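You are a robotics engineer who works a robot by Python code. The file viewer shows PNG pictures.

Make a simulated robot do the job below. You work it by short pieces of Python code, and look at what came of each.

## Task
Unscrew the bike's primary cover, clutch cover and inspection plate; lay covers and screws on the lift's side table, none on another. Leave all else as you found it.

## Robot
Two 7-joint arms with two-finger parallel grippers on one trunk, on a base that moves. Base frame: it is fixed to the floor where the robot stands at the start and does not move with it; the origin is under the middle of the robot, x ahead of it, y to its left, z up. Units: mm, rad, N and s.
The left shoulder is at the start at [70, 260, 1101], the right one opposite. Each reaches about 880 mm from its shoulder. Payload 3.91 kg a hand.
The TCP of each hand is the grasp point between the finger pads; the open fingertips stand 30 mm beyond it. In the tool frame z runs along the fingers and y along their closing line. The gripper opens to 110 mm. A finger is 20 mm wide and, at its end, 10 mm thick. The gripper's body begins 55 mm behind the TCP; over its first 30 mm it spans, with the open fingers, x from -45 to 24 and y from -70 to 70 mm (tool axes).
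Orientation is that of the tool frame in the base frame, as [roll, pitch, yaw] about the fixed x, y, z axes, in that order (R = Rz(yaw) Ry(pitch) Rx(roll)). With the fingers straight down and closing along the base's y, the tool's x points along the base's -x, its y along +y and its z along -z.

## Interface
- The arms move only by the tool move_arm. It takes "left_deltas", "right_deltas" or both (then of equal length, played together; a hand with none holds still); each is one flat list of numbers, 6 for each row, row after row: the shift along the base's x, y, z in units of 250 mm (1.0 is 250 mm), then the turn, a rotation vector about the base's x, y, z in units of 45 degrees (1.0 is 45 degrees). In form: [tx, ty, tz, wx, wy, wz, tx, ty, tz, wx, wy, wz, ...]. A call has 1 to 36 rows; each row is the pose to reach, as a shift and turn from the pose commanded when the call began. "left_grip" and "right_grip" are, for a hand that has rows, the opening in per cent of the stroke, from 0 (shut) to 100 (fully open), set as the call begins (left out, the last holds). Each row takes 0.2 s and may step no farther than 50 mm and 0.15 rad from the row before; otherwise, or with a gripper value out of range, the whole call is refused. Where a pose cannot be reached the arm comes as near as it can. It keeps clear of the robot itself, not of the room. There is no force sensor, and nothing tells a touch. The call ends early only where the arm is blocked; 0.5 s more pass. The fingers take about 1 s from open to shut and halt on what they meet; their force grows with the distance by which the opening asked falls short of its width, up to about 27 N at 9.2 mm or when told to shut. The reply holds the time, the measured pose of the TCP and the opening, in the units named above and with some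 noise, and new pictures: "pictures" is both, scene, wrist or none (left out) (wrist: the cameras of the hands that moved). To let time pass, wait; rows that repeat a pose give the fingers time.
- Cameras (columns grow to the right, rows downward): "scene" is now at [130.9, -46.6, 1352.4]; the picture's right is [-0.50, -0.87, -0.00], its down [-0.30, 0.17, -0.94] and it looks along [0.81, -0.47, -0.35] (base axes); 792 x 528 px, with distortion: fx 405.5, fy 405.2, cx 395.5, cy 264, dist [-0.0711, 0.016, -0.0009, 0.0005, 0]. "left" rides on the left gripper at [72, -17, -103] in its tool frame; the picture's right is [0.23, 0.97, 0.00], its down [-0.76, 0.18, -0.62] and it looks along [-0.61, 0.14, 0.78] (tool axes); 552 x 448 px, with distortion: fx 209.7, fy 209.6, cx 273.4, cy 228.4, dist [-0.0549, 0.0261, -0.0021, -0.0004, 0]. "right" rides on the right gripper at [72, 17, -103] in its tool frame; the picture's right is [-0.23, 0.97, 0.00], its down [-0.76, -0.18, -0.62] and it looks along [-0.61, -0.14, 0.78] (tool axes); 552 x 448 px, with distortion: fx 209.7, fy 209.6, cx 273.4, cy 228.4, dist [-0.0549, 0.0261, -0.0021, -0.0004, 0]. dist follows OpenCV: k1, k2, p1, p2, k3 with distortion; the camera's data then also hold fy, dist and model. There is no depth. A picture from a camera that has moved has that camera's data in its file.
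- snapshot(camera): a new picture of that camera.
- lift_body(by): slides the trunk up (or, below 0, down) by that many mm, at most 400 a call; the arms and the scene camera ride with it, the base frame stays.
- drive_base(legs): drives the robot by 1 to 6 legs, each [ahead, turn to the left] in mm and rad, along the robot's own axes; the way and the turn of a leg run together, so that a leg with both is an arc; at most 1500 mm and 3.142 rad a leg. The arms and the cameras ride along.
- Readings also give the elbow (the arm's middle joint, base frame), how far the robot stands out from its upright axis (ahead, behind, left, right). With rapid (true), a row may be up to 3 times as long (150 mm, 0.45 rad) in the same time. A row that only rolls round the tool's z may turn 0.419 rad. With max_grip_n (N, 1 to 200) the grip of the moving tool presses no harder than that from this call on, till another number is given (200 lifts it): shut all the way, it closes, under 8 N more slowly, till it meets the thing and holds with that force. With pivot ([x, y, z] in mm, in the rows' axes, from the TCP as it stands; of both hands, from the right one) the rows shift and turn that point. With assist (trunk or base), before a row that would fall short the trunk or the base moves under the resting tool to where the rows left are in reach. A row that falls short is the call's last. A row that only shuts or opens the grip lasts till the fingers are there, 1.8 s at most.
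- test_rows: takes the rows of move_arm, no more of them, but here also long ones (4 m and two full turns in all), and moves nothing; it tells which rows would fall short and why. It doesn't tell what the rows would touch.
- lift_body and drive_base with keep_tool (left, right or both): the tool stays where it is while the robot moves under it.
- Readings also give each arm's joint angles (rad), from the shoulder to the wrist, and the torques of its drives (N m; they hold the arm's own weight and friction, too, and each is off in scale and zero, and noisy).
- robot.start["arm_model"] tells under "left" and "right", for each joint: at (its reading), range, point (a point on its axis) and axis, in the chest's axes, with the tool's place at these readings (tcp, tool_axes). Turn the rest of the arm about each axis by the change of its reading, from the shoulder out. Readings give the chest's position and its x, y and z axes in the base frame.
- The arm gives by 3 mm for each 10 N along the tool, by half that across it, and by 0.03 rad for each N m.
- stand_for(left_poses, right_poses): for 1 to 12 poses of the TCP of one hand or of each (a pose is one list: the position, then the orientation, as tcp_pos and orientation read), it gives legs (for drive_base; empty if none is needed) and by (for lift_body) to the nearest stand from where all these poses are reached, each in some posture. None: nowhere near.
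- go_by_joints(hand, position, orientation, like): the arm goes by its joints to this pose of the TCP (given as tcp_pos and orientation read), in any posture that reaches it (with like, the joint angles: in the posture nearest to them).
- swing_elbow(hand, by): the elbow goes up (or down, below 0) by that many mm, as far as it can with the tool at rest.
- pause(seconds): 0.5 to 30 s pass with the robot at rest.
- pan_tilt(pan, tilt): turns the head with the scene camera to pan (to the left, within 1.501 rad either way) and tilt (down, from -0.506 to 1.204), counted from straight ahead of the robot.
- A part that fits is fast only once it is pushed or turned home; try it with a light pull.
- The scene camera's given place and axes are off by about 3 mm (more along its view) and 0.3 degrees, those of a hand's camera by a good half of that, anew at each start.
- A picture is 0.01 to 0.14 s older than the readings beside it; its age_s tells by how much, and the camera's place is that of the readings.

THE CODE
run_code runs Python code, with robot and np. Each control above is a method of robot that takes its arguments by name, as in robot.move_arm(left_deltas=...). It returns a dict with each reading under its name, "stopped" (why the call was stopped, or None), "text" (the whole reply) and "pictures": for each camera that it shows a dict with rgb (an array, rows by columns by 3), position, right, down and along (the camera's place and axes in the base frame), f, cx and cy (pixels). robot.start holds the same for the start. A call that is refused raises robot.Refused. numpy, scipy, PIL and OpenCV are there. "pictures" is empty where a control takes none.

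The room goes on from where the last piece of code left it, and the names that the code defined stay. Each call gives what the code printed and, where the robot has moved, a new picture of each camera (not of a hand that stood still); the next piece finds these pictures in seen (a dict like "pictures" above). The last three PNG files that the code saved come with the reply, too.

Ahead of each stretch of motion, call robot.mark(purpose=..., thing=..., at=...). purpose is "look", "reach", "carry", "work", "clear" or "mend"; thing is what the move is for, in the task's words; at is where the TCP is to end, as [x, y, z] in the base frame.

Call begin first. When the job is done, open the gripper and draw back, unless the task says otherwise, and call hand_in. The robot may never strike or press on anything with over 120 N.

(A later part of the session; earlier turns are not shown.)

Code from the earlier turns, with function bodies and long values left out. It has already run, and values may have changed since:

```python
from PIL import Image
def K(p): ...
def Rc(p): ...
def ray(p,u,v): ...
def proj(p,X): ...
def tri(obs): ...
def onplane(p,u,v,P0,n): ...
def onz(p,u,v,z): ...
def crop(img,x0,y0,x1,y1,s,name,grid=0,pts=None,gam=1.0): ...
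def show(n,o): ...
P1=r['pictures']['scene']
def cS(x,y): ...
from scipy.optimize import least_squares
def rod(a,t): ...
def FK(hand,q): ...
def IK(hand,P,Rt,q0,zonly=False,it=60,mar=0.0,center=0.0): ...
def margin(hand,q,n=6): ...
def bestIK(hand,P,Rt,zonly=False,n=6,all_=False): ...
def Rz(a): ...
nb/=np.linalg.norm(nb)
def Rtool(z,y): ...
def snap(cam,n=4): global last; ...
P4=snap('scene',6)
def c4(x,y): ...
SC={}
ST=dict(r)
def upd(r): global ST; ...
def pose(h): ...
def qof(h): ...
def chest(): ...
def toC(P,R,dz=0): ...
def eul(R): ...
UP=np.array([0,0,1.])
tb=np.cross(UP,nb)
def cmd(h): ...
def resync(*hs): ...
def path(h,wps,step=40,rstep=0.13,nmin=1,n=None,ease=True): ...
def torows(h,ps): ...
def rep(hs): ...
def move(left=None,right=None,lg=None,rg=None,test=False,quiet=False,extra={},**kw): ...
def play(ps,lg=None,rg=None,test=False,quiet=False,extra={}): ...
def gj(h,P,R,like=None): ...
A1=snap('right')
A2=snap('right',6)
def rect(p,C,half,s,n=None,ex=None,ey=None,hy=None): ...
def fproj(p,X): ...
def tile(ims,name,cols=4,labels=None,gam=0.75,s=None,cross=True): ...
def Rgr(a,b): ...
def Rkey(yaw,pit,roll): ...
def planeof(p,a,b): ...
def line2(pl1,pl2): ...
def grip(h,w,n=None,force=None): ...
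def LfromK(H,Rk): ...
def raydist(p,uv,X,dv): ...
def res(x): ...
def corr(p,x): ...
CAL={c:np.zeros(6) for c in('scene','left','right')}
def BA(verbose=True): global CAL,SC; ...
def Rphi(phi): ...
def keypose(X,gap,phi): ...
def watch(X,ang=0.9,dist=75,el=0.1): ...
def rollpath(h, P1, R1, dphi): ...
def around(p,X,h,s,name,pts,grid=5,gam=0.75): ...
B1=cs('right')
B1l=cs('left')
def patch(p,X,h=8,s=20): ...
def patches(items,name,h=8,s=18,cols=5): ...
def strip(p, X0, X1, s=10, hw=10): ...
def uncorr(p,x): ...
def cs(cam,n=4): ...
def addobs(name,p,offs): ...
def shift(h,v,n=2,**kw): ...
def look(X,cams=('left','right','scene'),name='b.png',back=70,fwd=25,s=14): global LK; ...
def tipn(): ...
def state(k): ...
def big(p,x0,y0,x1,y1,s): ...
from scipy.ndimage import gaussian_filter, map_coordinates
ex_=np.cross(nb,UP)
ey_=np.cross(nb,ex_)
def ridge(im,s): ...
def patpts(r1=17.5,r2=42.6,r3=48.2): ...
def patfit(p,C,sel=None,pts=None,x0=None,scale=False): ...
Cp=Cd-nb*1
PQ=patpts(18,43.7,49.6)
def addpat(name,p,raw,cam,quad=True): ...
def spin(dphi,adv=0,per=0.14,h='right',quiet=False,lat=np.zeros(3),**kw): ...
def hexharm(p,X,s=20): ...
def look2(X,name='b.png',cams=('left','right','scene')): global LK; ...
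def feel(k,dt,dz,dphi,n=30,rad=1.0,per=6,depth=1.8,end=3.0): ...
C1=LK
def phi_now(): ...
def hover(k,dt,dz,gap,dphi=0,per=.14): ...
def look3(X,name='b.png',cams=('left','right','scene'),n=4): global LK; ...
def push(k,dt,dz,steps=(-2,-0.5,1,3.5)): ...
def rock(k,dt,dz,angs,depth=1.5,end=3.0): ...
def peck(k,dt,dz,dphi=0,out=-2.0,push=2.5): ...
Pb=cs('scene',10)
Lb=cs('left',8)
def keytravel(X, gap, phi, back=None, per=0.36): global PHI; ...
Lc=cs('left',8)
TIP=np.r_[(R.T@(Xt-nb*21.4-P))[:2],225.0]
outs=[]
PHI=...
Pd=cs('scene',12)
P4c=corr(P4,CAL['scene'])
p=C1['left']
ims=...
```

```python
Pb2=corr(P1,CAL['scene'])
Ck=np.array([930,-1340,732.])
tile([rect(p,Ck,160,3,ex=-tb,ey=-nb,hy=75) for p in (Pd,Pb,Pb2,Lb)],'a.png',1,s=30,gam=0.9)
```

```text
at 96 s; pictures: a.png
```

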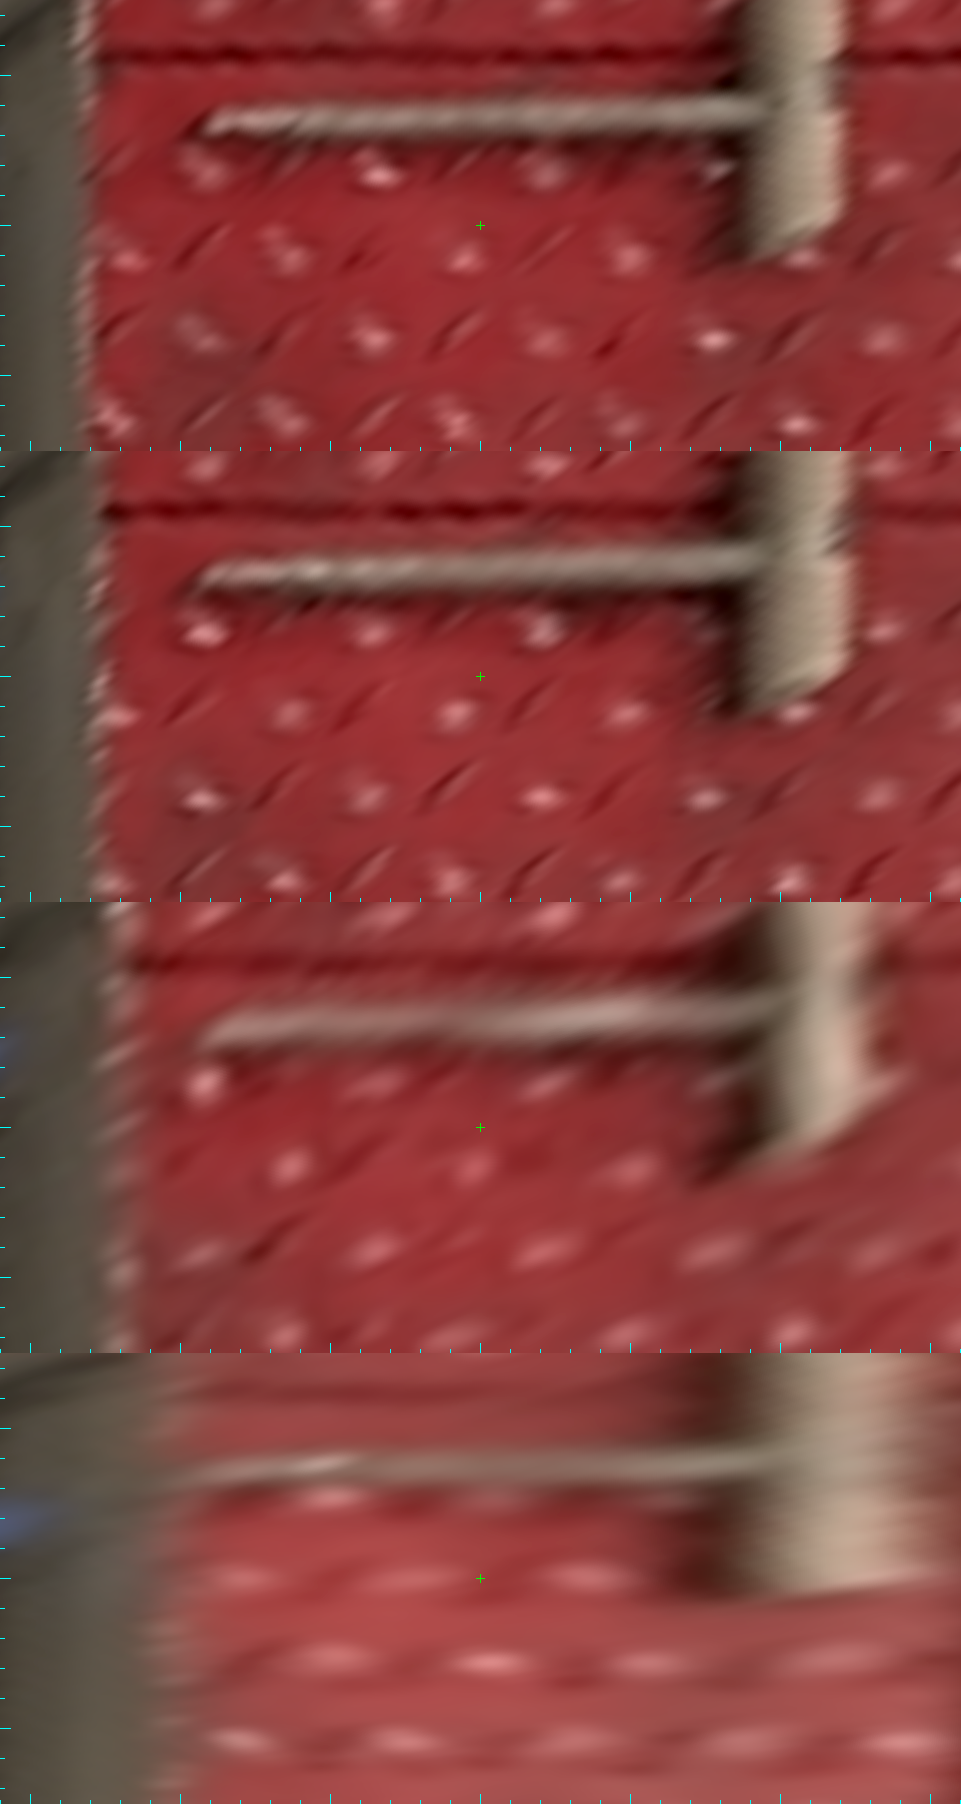

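```python
def peck(k,dt,dz,dphi=0,out=-2.0,push=2.5):
    global PHI
    P,R=cmd('right');X=P+R@TIP;X=X-nb*((X-SC[k])@nb);X2=X+tb*dt+UP*dz
    n=max(1,int(np.ceil(abs(dphi)/.14)))
    ps=[(X+nb*out-R@TIP,R)]
    for u in np.arange(1,n+1)/n:
        R2=R@Rz(dphi*u);ps.append((X2+nb*out-R2@TIP,R2))
    ps+=[(X2+nb*v-R2@TIP,R2) for v in (out/2,0.3,push)]
    play({'right':ps});state(k);PHI+=dphi
robot.mark(purpose="mend",thing="key tip slid off centre: line it up again",at=cmd('right')[0].tolist())
peck('botmid',1.6,-0.6,push=1.8)
look3(SC['botmid'])
```

```text
right t 97.4 pos [ 659.3 -521.8  930.6] err [-1.9 -0.9 -0.3] rot err [ 0.004 -0.    -0.005] w 15.9 q [ 1.36  0.21 -2.1   1.82  1.08 -1.    0.15]
tip rel [-0.2  1.8 -0.1] tq [23.19, -1.11, 8.25, 1.88, 1.9, 1.21, 0.05] w 15.9
at 97 s; pictures: scene, b.png
```

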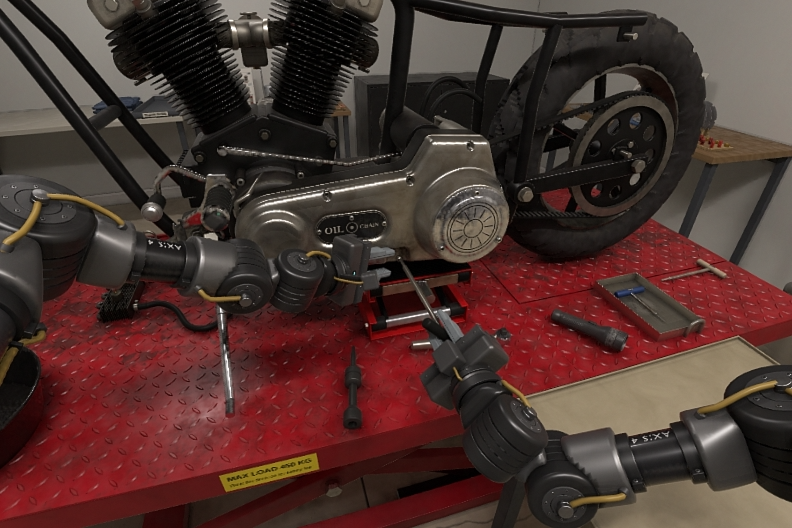

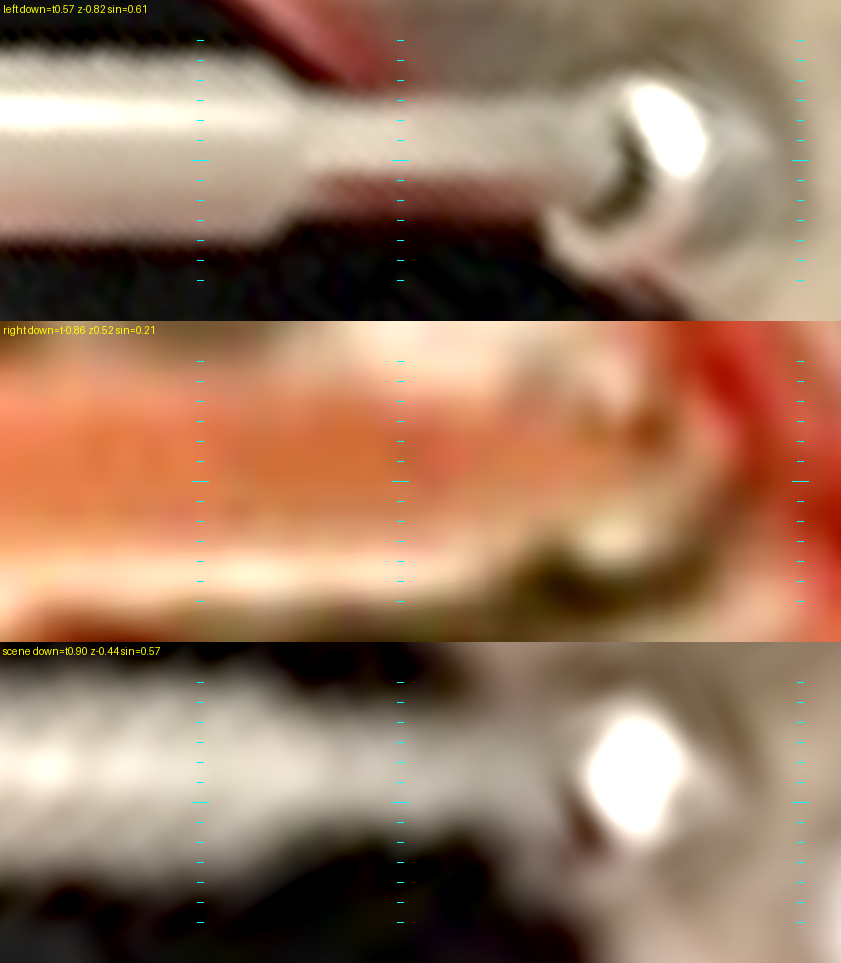

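```python
peck('botmid',1.3,-0.2,push=1.8)
look3(SC['botmid'])
```

```text
right t 98.6 pos [ 659.9 -520.2  930.6] err [-1.2 -0.6 -0.1] rot err [ 0.004 -0.    -0.005] w 15.9 q [ 1.35  0.21 -2.1   1.82  1.09 -1.    0.15]
tip rel [ 0.5  3.3 -0.1] tq [23.86, 0.17, 8.46, 2.12, 1.92, 1.21, 0.03] w 15.9
at 99 s; pictures: scene, b.png
```

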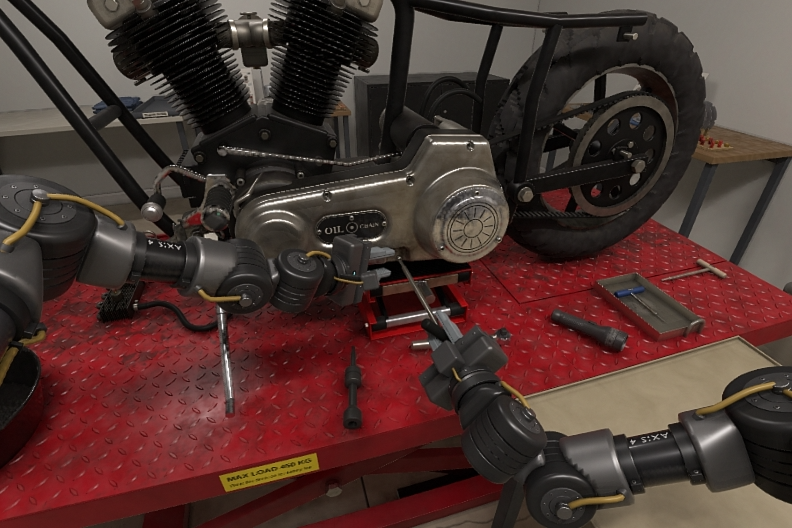

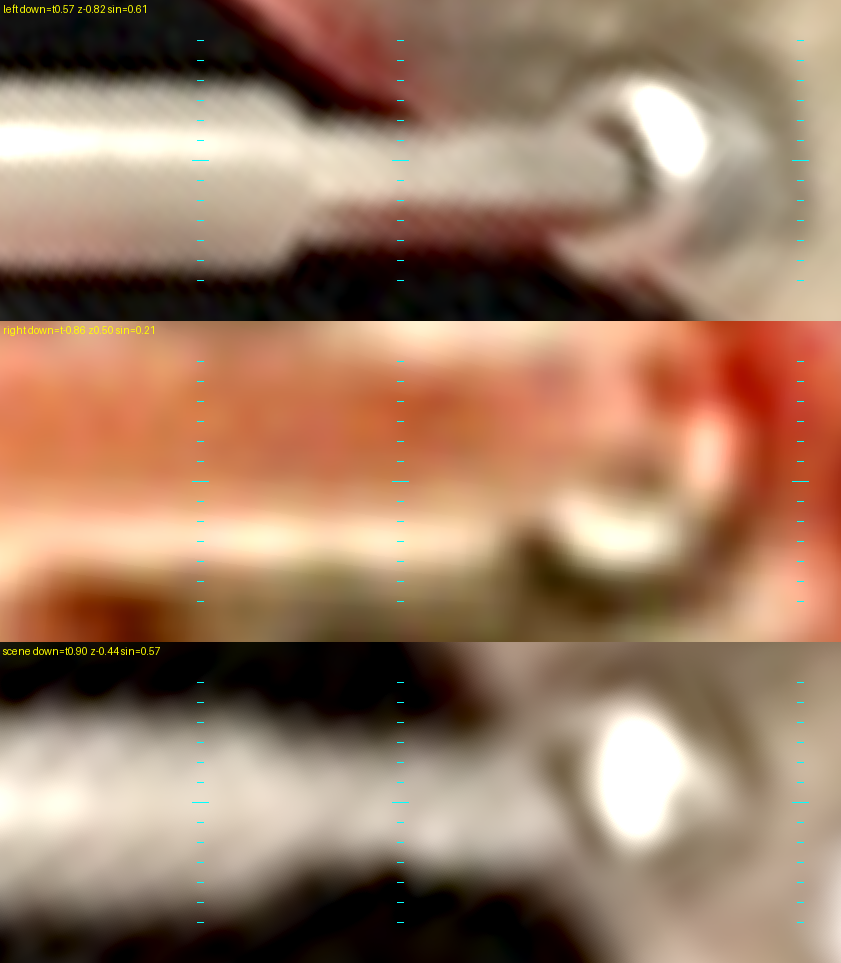

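```python
def Rlean(phi,al,dirv):
    # handle leans toward dirv by al
    ax=np.cross(nb,-np.array(dirv));ax/=np.linalg.norm(ax)
    return rod(ax,al)@Rphi(phi)
def tippose(X,R): return (np.array(X)-R@TIP,R)
P,R=cmd('right');Xc=P+R@TIP;Xc=Xc-nb*((Xc-SC['botmid'])@nb)-tb*0.7   # commanded tip place for 'centred'
print(PHI,phi_now())
dv=-tb;al=0.12
ps=[tippose(Xc+tb*0.7-nb*2,R)]
ps+=[tippose(Xc-dv*1.5-nb*2,Rlean(PHI,al*u,dv)) for u in(0.33,0.66,1,1)]
ps+=[tippose(Xc-dv*1.5+nb*v,Rlean(PHI,al,dv)) for v in(0,1.5)]
n=12
ps+=[tippose(Xc+dv*(-1.5+3.5*min(1,i/8))+nb*2.2,Rlean(PHI-1.1*i/n,al,dv)) for i in range(1,n+1)]
robot.mark(purpose="work",thing="primary cover screw (lower middle): key into its socket",at=ps[-1][0].tolist())
play({'right':ps});PHI-=1.1;state('botmid');print(ST['right_elbow'])
look3(SC['botmid'])
```

```text
2.369387629961943 2.3693876299619427
right t 102.9 pos [ 663.4 -544.1  931.2] err [-1.9  0.5  0.5] rot err [ 0.002 -0.     0.001] w 15.9 q [ 1.43  0.32 -2.13  1.83  0.86 -0.82 -0.7 ]
tip rel [0.3 3.1 0.6] tq [24.14, 0.8, 8.54, 1.96, 2.51, 0.64, 0.0] w 15.9
[347.6, -822.6, 1033.0]
at 103 s; pictures: scene, right, b.png
```

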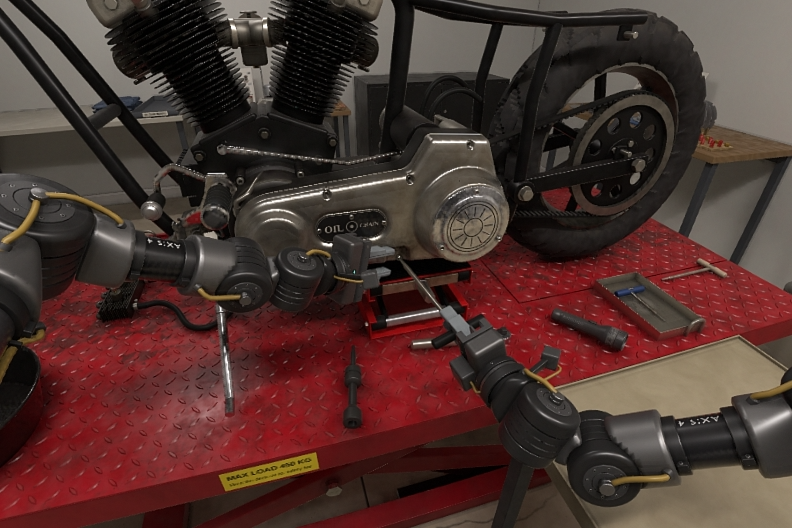

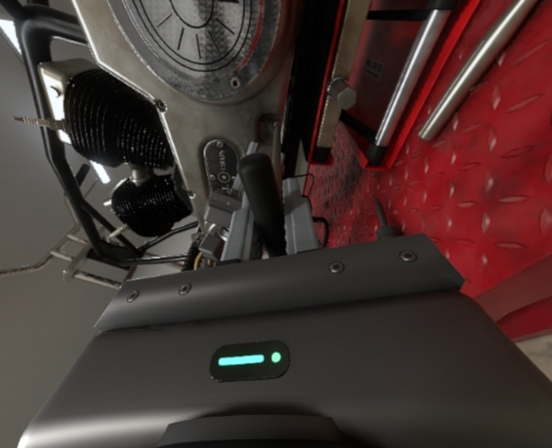

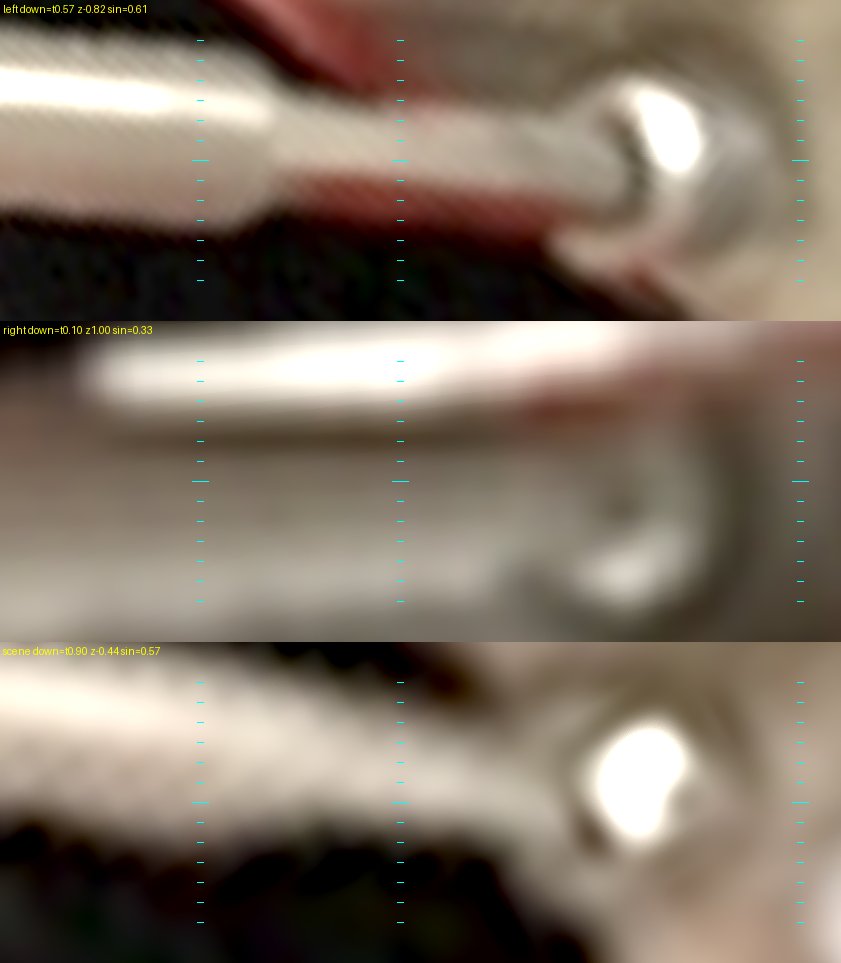

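```python
n=9
ps=[tippose(Xc+dv*(2+2.5*min(1,i/5))+nb*2.6,Rlean(PHI-0.8*i/n,al,dv)) for i in range(1,n+1)]
play({'right':ps});PHI-=0.8;state('botmid');print(ST['right_elbow'])
look3(SC['botmid'])
```

```text
right t 105.2 pos [ 664.5 -545.6  927.9] err [-1.1 -0.3 -0.1] rot err [-0.003  0.003  0.004] w 15.9 q [ 1.43  0.33 -2.13  1.83  0.85 -0.81 -1.5 ]
tip rel [ 1.4  0.4 -1.1] tq [23.95, -0.3, 8.44, 0.82, 2.79, 0.72, 0.0] w 15.9
[346.9, -819.9, 1032.0]
at 105 s; pictures: scene, right, b.png
```

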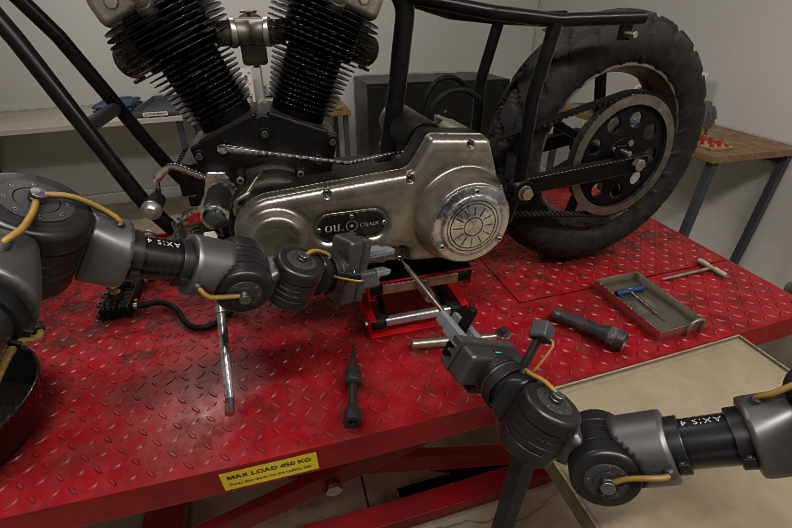

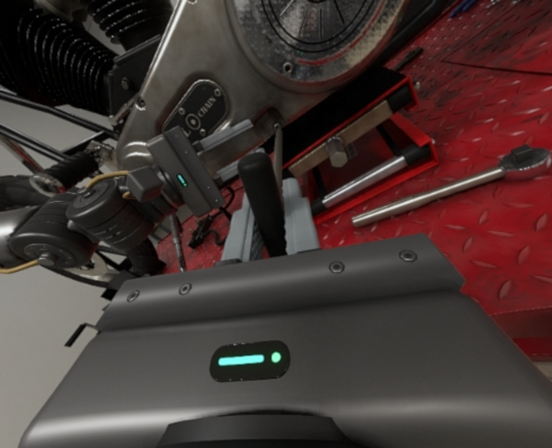

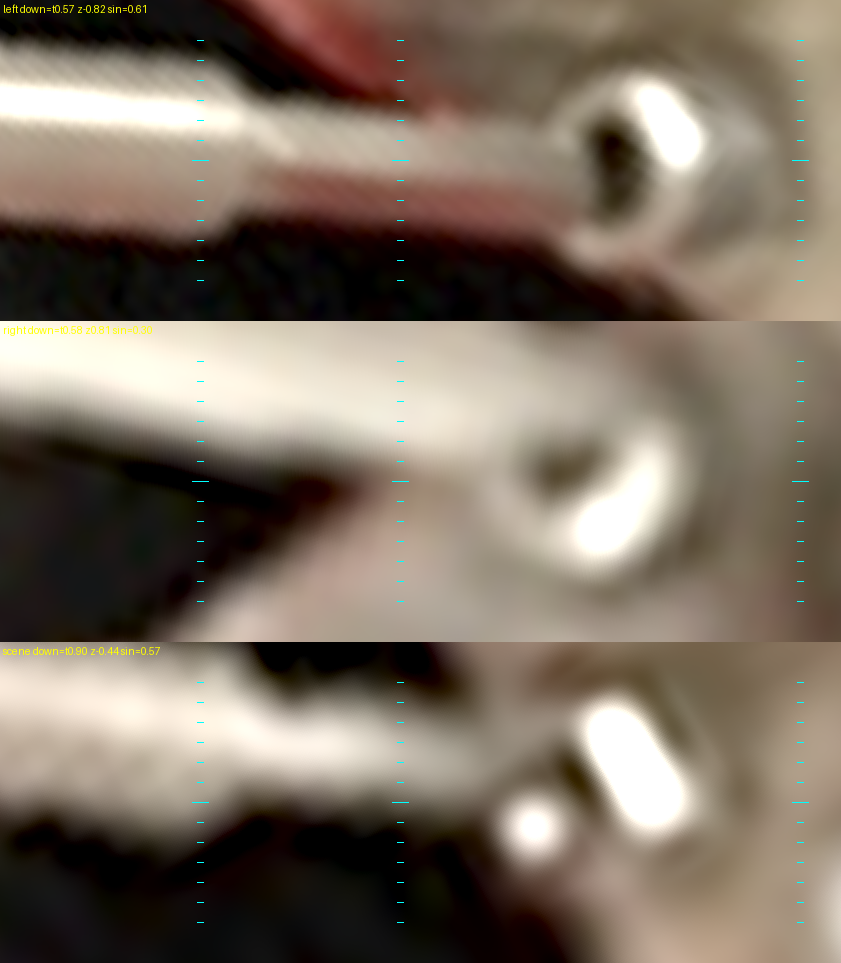

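```python
robot.mark(purpose="work",thing="primary cover screw (lower middle): wind the key back",at=cmd('right')[0].tolist())
Xh=SC['botmid']-nb*9+tb*1.5
ps=[tippose(Xc+dv*4.5-nb*4,Rlean(PHI,al,dv))]+[tippose(Xh,Rlean(PHI,al*u,dv)) for u in(0.66,0.33,0)]
play({'right':ps});state('botmid')
def roll(dphi,per=0.4,quiet=False):
    global PHI
    P,R=cmd('right');n=int(np.ceil(abs(dphi)/per))
    r=play({'right':[(P,R@Rz(dphi*i/n)) for i in range(1,n+1)]},quiet=quiet);PHI+=dphi;return r
RO=[]
def rec():
    RO.append(dict(phi=PHI,cmd=cmd('right'),pose=pose('right'),l=cs('left',6),r=cs('right',4),s=cs('scene',4)));print(ST['right_elbow'])
rec()
for i in range(3):
    roll(1.5);rec()
ims=[]
for o in RO:
    ims+=[strip(o[c],SC['botmid']-nb*55,SC['botmid']+nb*15,s=11)[0] for c in 'ls']
tile(ims,'b.png',2,s=11,cross=False)
tile([rect(p,SC['botmid'],9,18) for p in [Lc,RO[0]['l'],RO[1]['l'],RO[3]['l']]],'a.png',4,s=18,gam=0.6,cross=False)
```

```text
right t 106.4 pos [ 649.3 -516.5  928.5] err [-0.8  1.4  0.4] rot err [-0.001  0.001  0.001] w 15.9 q [ 1.34  0.22 -2.09  1.86  1.14 -0.99 -1.83]
tip rel [-9.7  3.1  0.2] tq [22.59, -0.92, 7.94, 2.16, 1.96, 1.09, -0.02] w 15.9
[360.6, -785.4, 999.7]
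right t 107.7 pos [ 649.5 -516.6  928.3] err [-0.6  1.3  0.2] rot err [ 0.002 -0.002 -0.   ] w 15.9 q [ 1.09  0.27 -1.74  1.87  0.95 -0.88 -0.53]
[325.0, -788.4, 927.3]
right t 109.0 pos [ 649.7 -517.   928.1] err [-0.4  0.9  0. ] rot err [ 0.005  0.001 -0.003] w 15.9 q [ 0.84  0.25 -1.38  1.89  0.74 -0.8   0.79]
[285.3, -762.5, 854.3]
right t 110.3 pos [ 649.8 -516.4  928.2] err [-0.3  1.5  0.1] rot err [-0.001  0.     0.001] w 15.9 q [ 0.6   0.14 -1.03  1.9   0.5  -0.74  2.09]
[245.2, -706.9, 795.3]
at 110 s; pictures: scene, right, b.png, a.png
```

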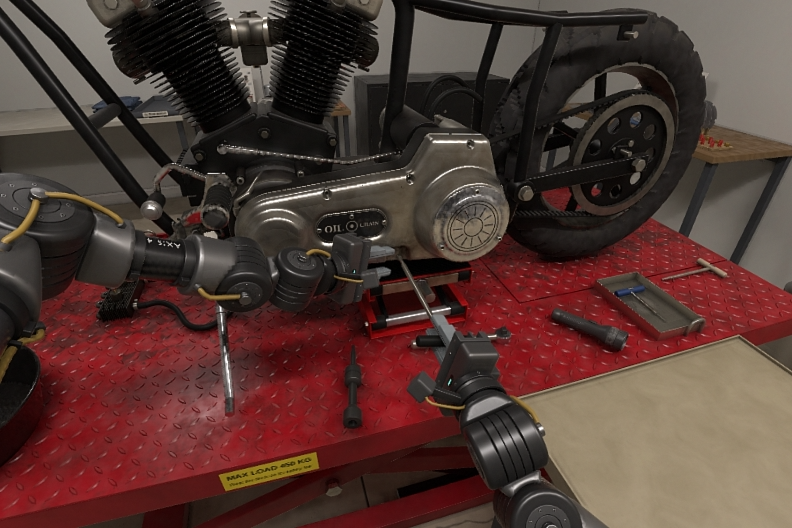

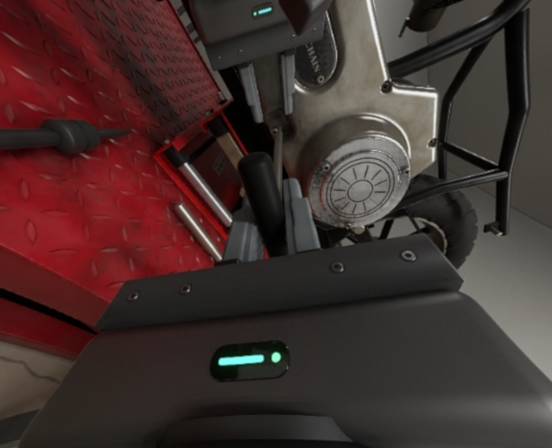

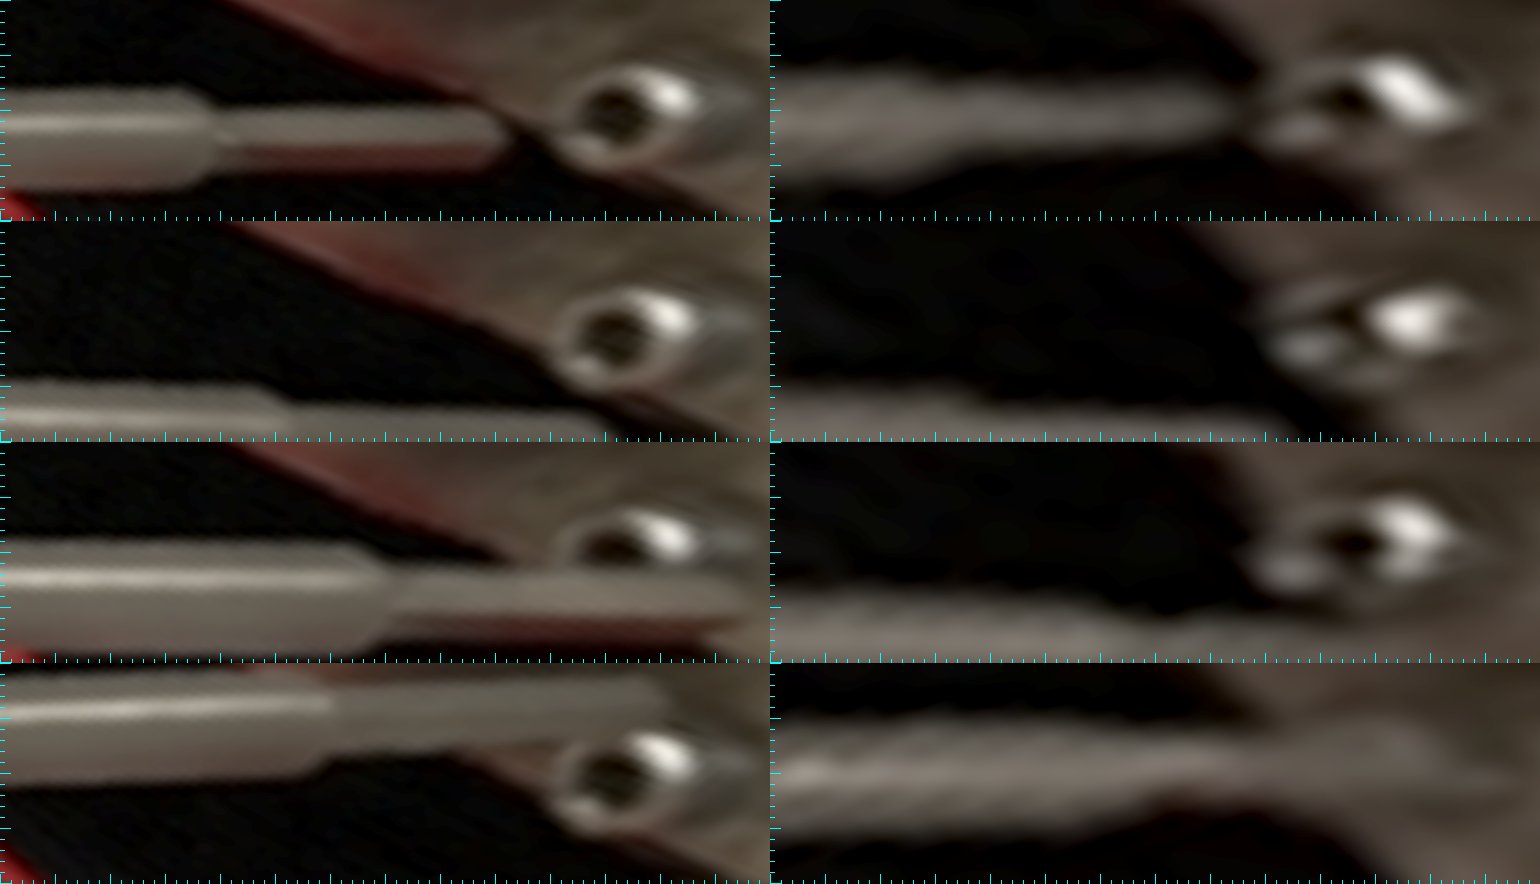

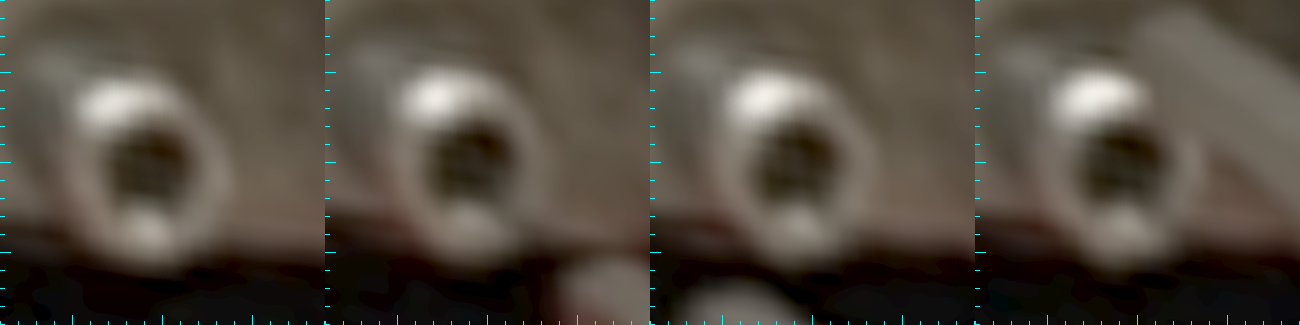

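```python
robot.mark(purpose="mend",thing="right elbow clear of the side table",at=pose('right')[0].tolist())
upd(robot.swing_elbow(hand='right',by=130));print(ST['stopped'],ST['right_elbow'],ST['right_joint angles'])
def sockfit(p,X,lin=2.2,rmax=4.0,fixs=None):
    u0,v0=fproj(p,X)[0];h=12
    U,Vv=np.meshgrid(np.arange(int(u0)-h,int(u0)+h+1),np.arange(int(v0)-h,int(v0)+h+1))
    I=p['rgb'][Vv,U].astype(float).mean(2)
    ss=5;uu,vv=np.meshgrid(np.arange(U.min()-.4,U.max()+.41,.2),np.arange(Vv.min()-.4,Vv.max()+.41,.2))
    J=np.array([(fproj(p,X+e)[0]-fproj(p,X-e)[0])/2 for e in(ex_,ey_)]).T;Ji=np.linalg.inv(J)
    a=Ji[0,0]*(uu-u0)+Ji[0,1]*(vv-v0);b=Ji[1,0]*(uu-u0)+Ji[1,1]*(vv-v0)
    def model(x):
        cx,cy,r,R_,i0,i1,i2,sg,gx,gy=x
        if fixs: sg=fixs
        d=np.hypot(a-cx,b-cy);w=0.08
        f=lambda z:1/(1+np.exp(-z/w))
        im=i0**lin+((np.abs(i1+gx*(a-cx)+gy*(b-cy)))**lin-i0**lin)*f(d-r);im=im*(1-f(d-R_))+abs(i2)**lin*f(d-R_)
        return (gaussian_filter(im,abs(sg)*5)[2::5,2::5]**(1/lin)),d[2::5,2::5]
    x0=np.array([0,0,2.6,4.8,I[h,h]*.8+1,np.median(I),np.median(I),.7,0,0]);
    for it in range(2):
        m=model(x0)[1]<rmax+1.5
        s=least_squares(lambda x:(model(x)[0]-I)[m],x0,loss='soft_l1',f_scale=3,bounds=([-2,-2,1,3.5,1,0,0,.3,-30,-30],[2,2,4,6,255,255,255,2,30,30]));x0=s.x
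    return s.x.round(2),round(float(np.sqrt(np.mean(s.fun**2))),1),(1/np.linalg.svd(J)[1]).round(2)
A2c=corr(A2,CAL['right']);B1lc=corr(B1l['raw'],CAL['left']);A1c=corr(A1,CAL['right'])
for lin in(1.0,2.2):
  for n_,p,k in[('Lc',Lc,'plR'),('A2',A2c,'rear'),('A2',A2c,'dT'),('B1l',B1lc,'topcorner'),('B1l',B1lc,'dL'),('Lc',Lc,'botmid'),('A1',A1c,'toprear'),('A1',A1c,'dT')]:
    print(lin,n_,k,*sockfit(p,SC[k],lin))
```

```text
None [326.7, -788.7, 924.8] [1.091, 0.271, -1.742, 1.873, 0.951, -0.888, 2.47]
1.0 Lc plR [ -0.75  -0.33   3.86   4.3  118.46 129.93  44.99   0.94 -29.79   3.3 ] 31.0 [0.56 0.68]
1.0 A2 rear [ -0.06   0.34   3.28   3.5    4.85 189.29  15.59   0.96   2.35  21.66] 2.6 [0.79 0.97]
1.0 A2 dT [ -0.07  -0.06   3.24   3.84  13.52 215.82  56.4    1.12  30.   -15.83] 17.5 [0.51 0.76]
1.0 B1l topcorner [-0.13 -0.35  2.88  3.63 15.94  0.   49.36  0.62 30.   30.  ] 12.6 [1.04 1.18]
1.0 B1l dL [ -0.75  -1.54   1.     3.68   1.    82.2   71.24   0.43 -17.81 -30.  ] 19.3 [0.99 1.15]
1.0 Lc botmid [-0.69  0.23  2.74  4.91 12.74 85.57 21.59  0.69 -0.76 -2.12] 28.3 [0.84 1.05]
1.0 A1 toprear [  0.13   0.65   3.3    3.57  15.35 255.    38.91   1.07  -1.08 -20.42] 4.2 [0.72 1.1 ]
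1.0 A1 dT [  0.11  -0.23   2.5    3.64  12.79  95.26  94.87   1.06   9.99 -30.  ] 9.0 [0.86 1.07]
2.2 Lc plR [ -1.35   0.06   1.97   3.87   8.84 134.44  49.86   0.63  -0.12  -3.59] 14.8 [0.56 0.68]
2.2 A2 rear [-0.07  0.34  3.42  3.5   5.73 90.86 16.68  0.75  0.76  8.18] 2.7 [0.79 0.97]
2.2 A2 dT [  0.29  -0.26   2.87   3.57  13.56  86.11  65.77   0.88  30.   -24.63] 14.7 [0.51 0.76]
2.2 B1l topcorner [ -0.3   -0.24   3.76   4.06   9.96 160.04  20.49   0.79  -5.08  -1.36] 9.2 [1.04 1.18]
2.2 B1l dL [ -0.68  -1.39   1.31   3.72   4.31  75.27  71.87   0.36 -17.54 -30.  ] 18.9 [0.99 1.15]
2.2 Lc botmid [ -0.74   0.24   3.86   3.98  12.26 255.    11.36   0.79  -2.91  -7.54] 27.3 [0.84 1.05]
2.2 A1 toprear [  0.01   0.6    3.08   3.57  22.46  16.28  45.17   0.75   7.85 -30.  ] 5.4 [0.72 1.1 ]
2.2 A1 dT [-0.24  0.45  3.02  5.38 19.01 94.19 89.47  0.7  -0.3  -5.  ] 8.5 [0.86 1.07]
at 112 s; pictures: scene
```

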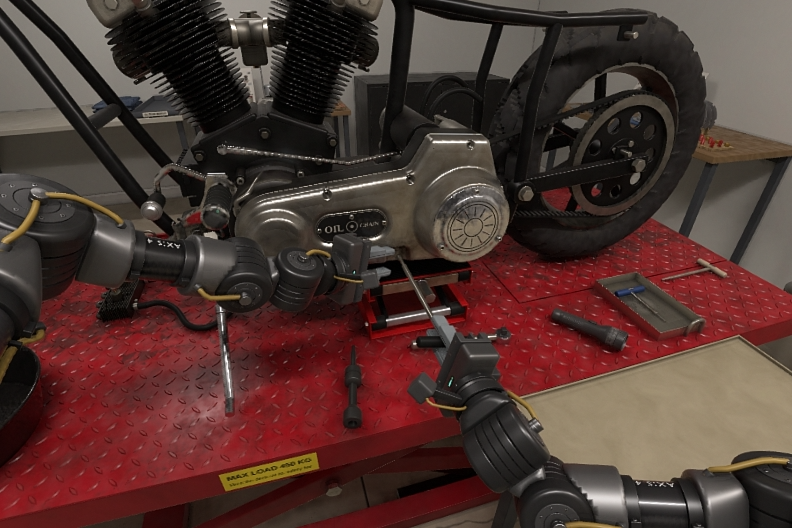

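```python
a_i=np.array([1.8,9.5,4.1,-6.6]);c_i=(np.array([512,605,745,668])-512)*0.07
A_=[];b_=[]
for o,a,c in zip(RO,a_i,c_i):
    R=o['cmd'][1];pos=a*np.array([.57,-.82])+c*np.array([.82,.57])
    A_+=[[1,0,R[:,0]@tb,R[:,1]@tb],[0,1,R[2,0],R[2,1]]];b_+=list(pos)
x,*_=np.linalg.lstsq(np.array(A_),np.array(b_),rcond=None);print(x,np.array(A_)@x-b_)
tile([big(o['r'],255,110,300,170,8) for o in RO]+[big(B1,255,110,300,170,8)],'a.png',5,gam=0.55,cross=False)
TIP=np.array([x[2],x[3],225.])
P,R=pose('right');print(fproj(RO[-1]['r'],RO[-1]['pose'][0]+RO[-1]['pose'][1]@TIP))
state('botmid');P,R=cmd('right');print((P+R@TIP-SC['botmid'])@np.array([nb,tb,UP]).T)
```

```text
[ 7.771  3.163 -0.358  8.302] [-0.497  0.565  0.57  -0.269 -0.196  0.24   0.123 -0.535]
[[279.133 126.971]]
tip rel [-11.2   3.3   7.4] tq [21.38, -2.02, 8.5, 4.84, 1.51, 1.31, -0.03] w 15.9
[-9.     3.123  8.764]
at 112 s; pictures: a.png
```

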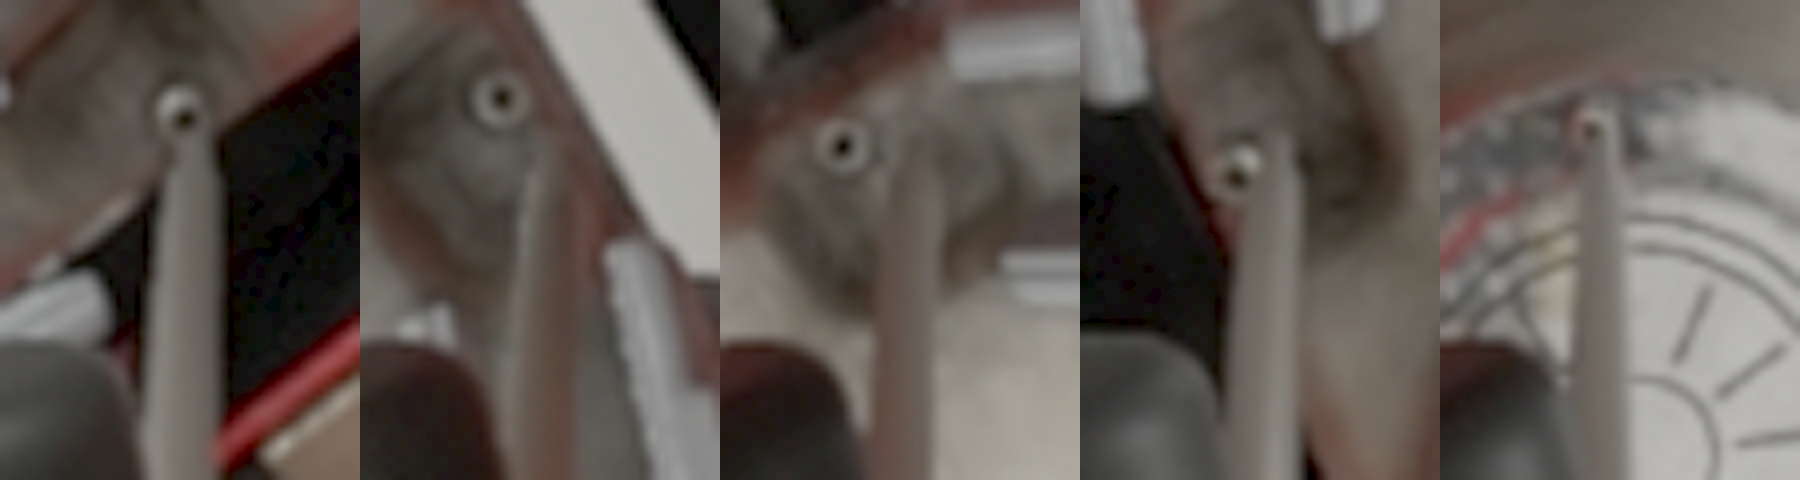

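```python
HB=np.array([0,0,-10.])
def Qk():
    a=TIP-HB;a/=np.linalg.norm(a);c=np.cross([0,0,1.],a);s=np.linalg.norm(c)
    return rod(c/s,np.arcsin(s)) if s>1e-6 else np.eye(3)
def Rkeyt(phi): return Rphi(phi)@Qk().T
def rel(k,v): return SC[k]+nb*v[0]+tb*v[1]+UP*v[2]
def kp_(k,v,phi): return tippose(rel(k,v),Rkeyt(phi))
def cmdrel(k):
    P,R=cmd('right');return (P+R@TIP-SC[k])@np.array([nb,tb,UP]).T
def kmove(k,v,phi,n=None,**kw):
    global PHI
    v0=cmdrel(k);v=np.array(v,float);n=n or int(max(2,np.ceil(abs(phi-PHI)/.135),np.ceil(np.linalg.norm(v-v0)/25)))
    r=play({'right':[kp_(k,v0+(v-v0)*i/n,PHI+(phi-PHI)*i/n) for i in range(1,n+1)]},**kw);PHI=phi;state(k);print(ST['right_elbow']);return r
robot.mark(purpose="work",thing="primary cover screw (lower middle): key into its socket",at=kp_('botmid',[0,0,0],3.9)[0].tolist())
kmove('botmid',[-4,1.2,0],3.9,n=9)
look3(SC['botmid'])
```

```text
right t 113.9 pos [ 654.8 -521.7  926.2] err [-0.6  0.3 -0.8] rot err [-0.     0.005  0.003] w 15.9 q [ 1.3   0.23 -2.01  1.85  1.05 -1.01  1.6 ]
tip rel [-4.5  2.1 -1.9] tq [23.7, -1.23, 8.51, 2.65, 1.75, 1.08, 0.05] w 15.9
[355.9, -788.7, 990.3]
at 114 s; pictures: scene, right, b.png
```

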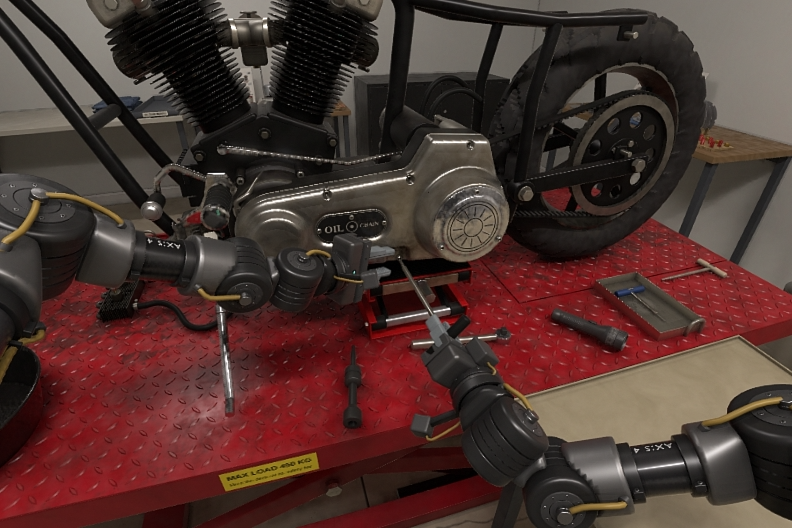

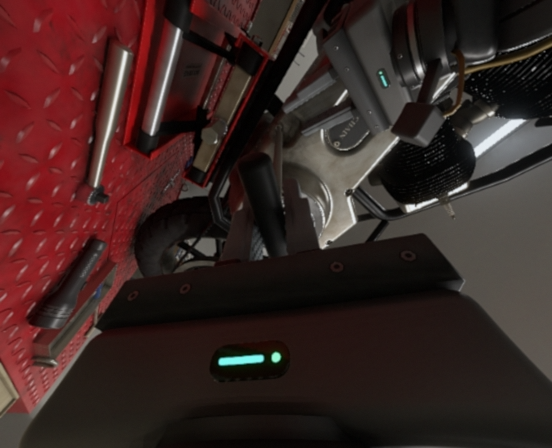

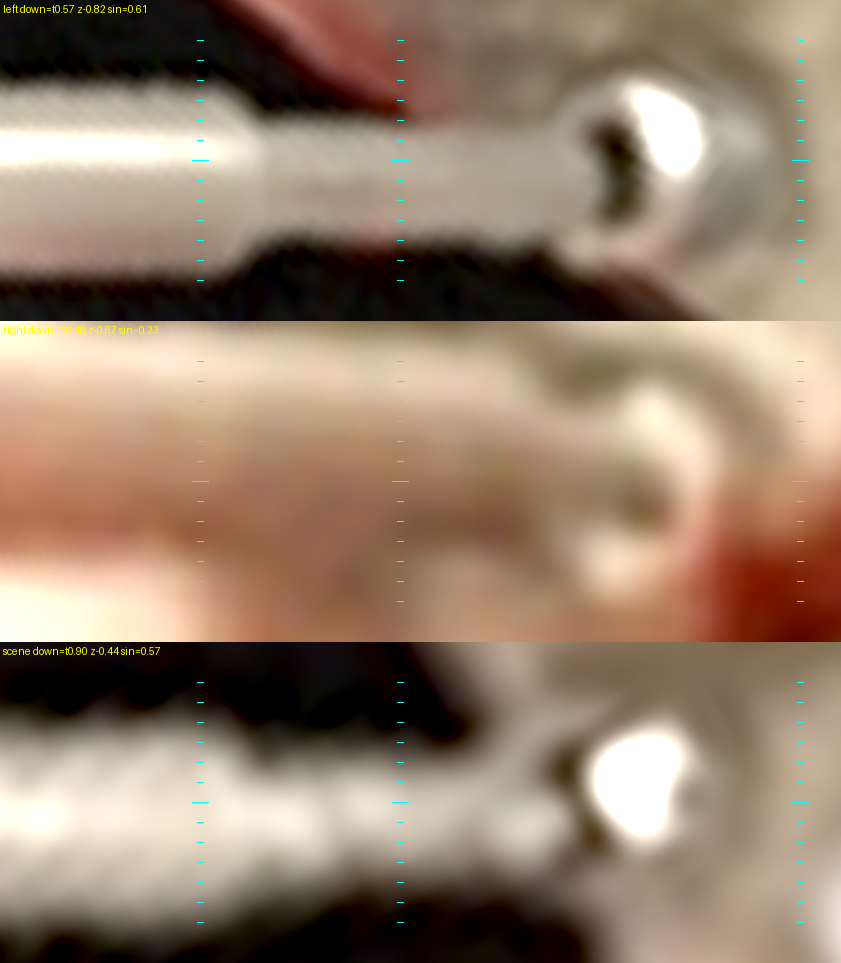

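```python
def search(k,c,depth,n=32,amp=0.6,rad=1.2,turns=2,end=3.5,a0=0):
    global PHI
    ps=[kp_(k,[-2,c[0],c[1]],PHI),kp_(k,[0.5,c[0],c[1]],PHI)]
    for i in range(1,n+1):
        u=i/n;a=a0+2*np.pi*turns*u;r_=rad*min(1,u*2.5)*min(1,(1-u)*4+0.3)
        ps.append(kp_(k,[depth,c[0]+r_*np.cos(a),c[1]+r_*np.sin(a)],PHI+amp*np.sin(2*np.pi*i/10.667)))
    ph=PHI+amp*np.sin(2*np.pi*n/10.667)
    ps.append(kp_(k,[end,c[0],c[1]],ph-0.1));PHI=ph-0.1
    play({'right':ps},extra={'rapid':True});state(k);print(ST['right_elbow'])
search('botmid',(0.2,-0.35),1.9,end=2.8)
look3(SC['botmid'])
```

```text
right t 121.4 pos [ 660.  -521.2  927.1] err [-2.2  1.2  0.4] rot err [ 0.001 -0.002  0.001] w 15.9 q [ 1.29  0.23 -1.98  1.82  1.02 -1.    1.51]
tip rel [0.7 1.8 0.5] tq [23.41, -1.46, 8.51, 2.08, 2.06, 1.32, -0.02] w 15.9
[355.0, -790.2, 981.6]
at 121 s; pictures: scene, right, b.png
```

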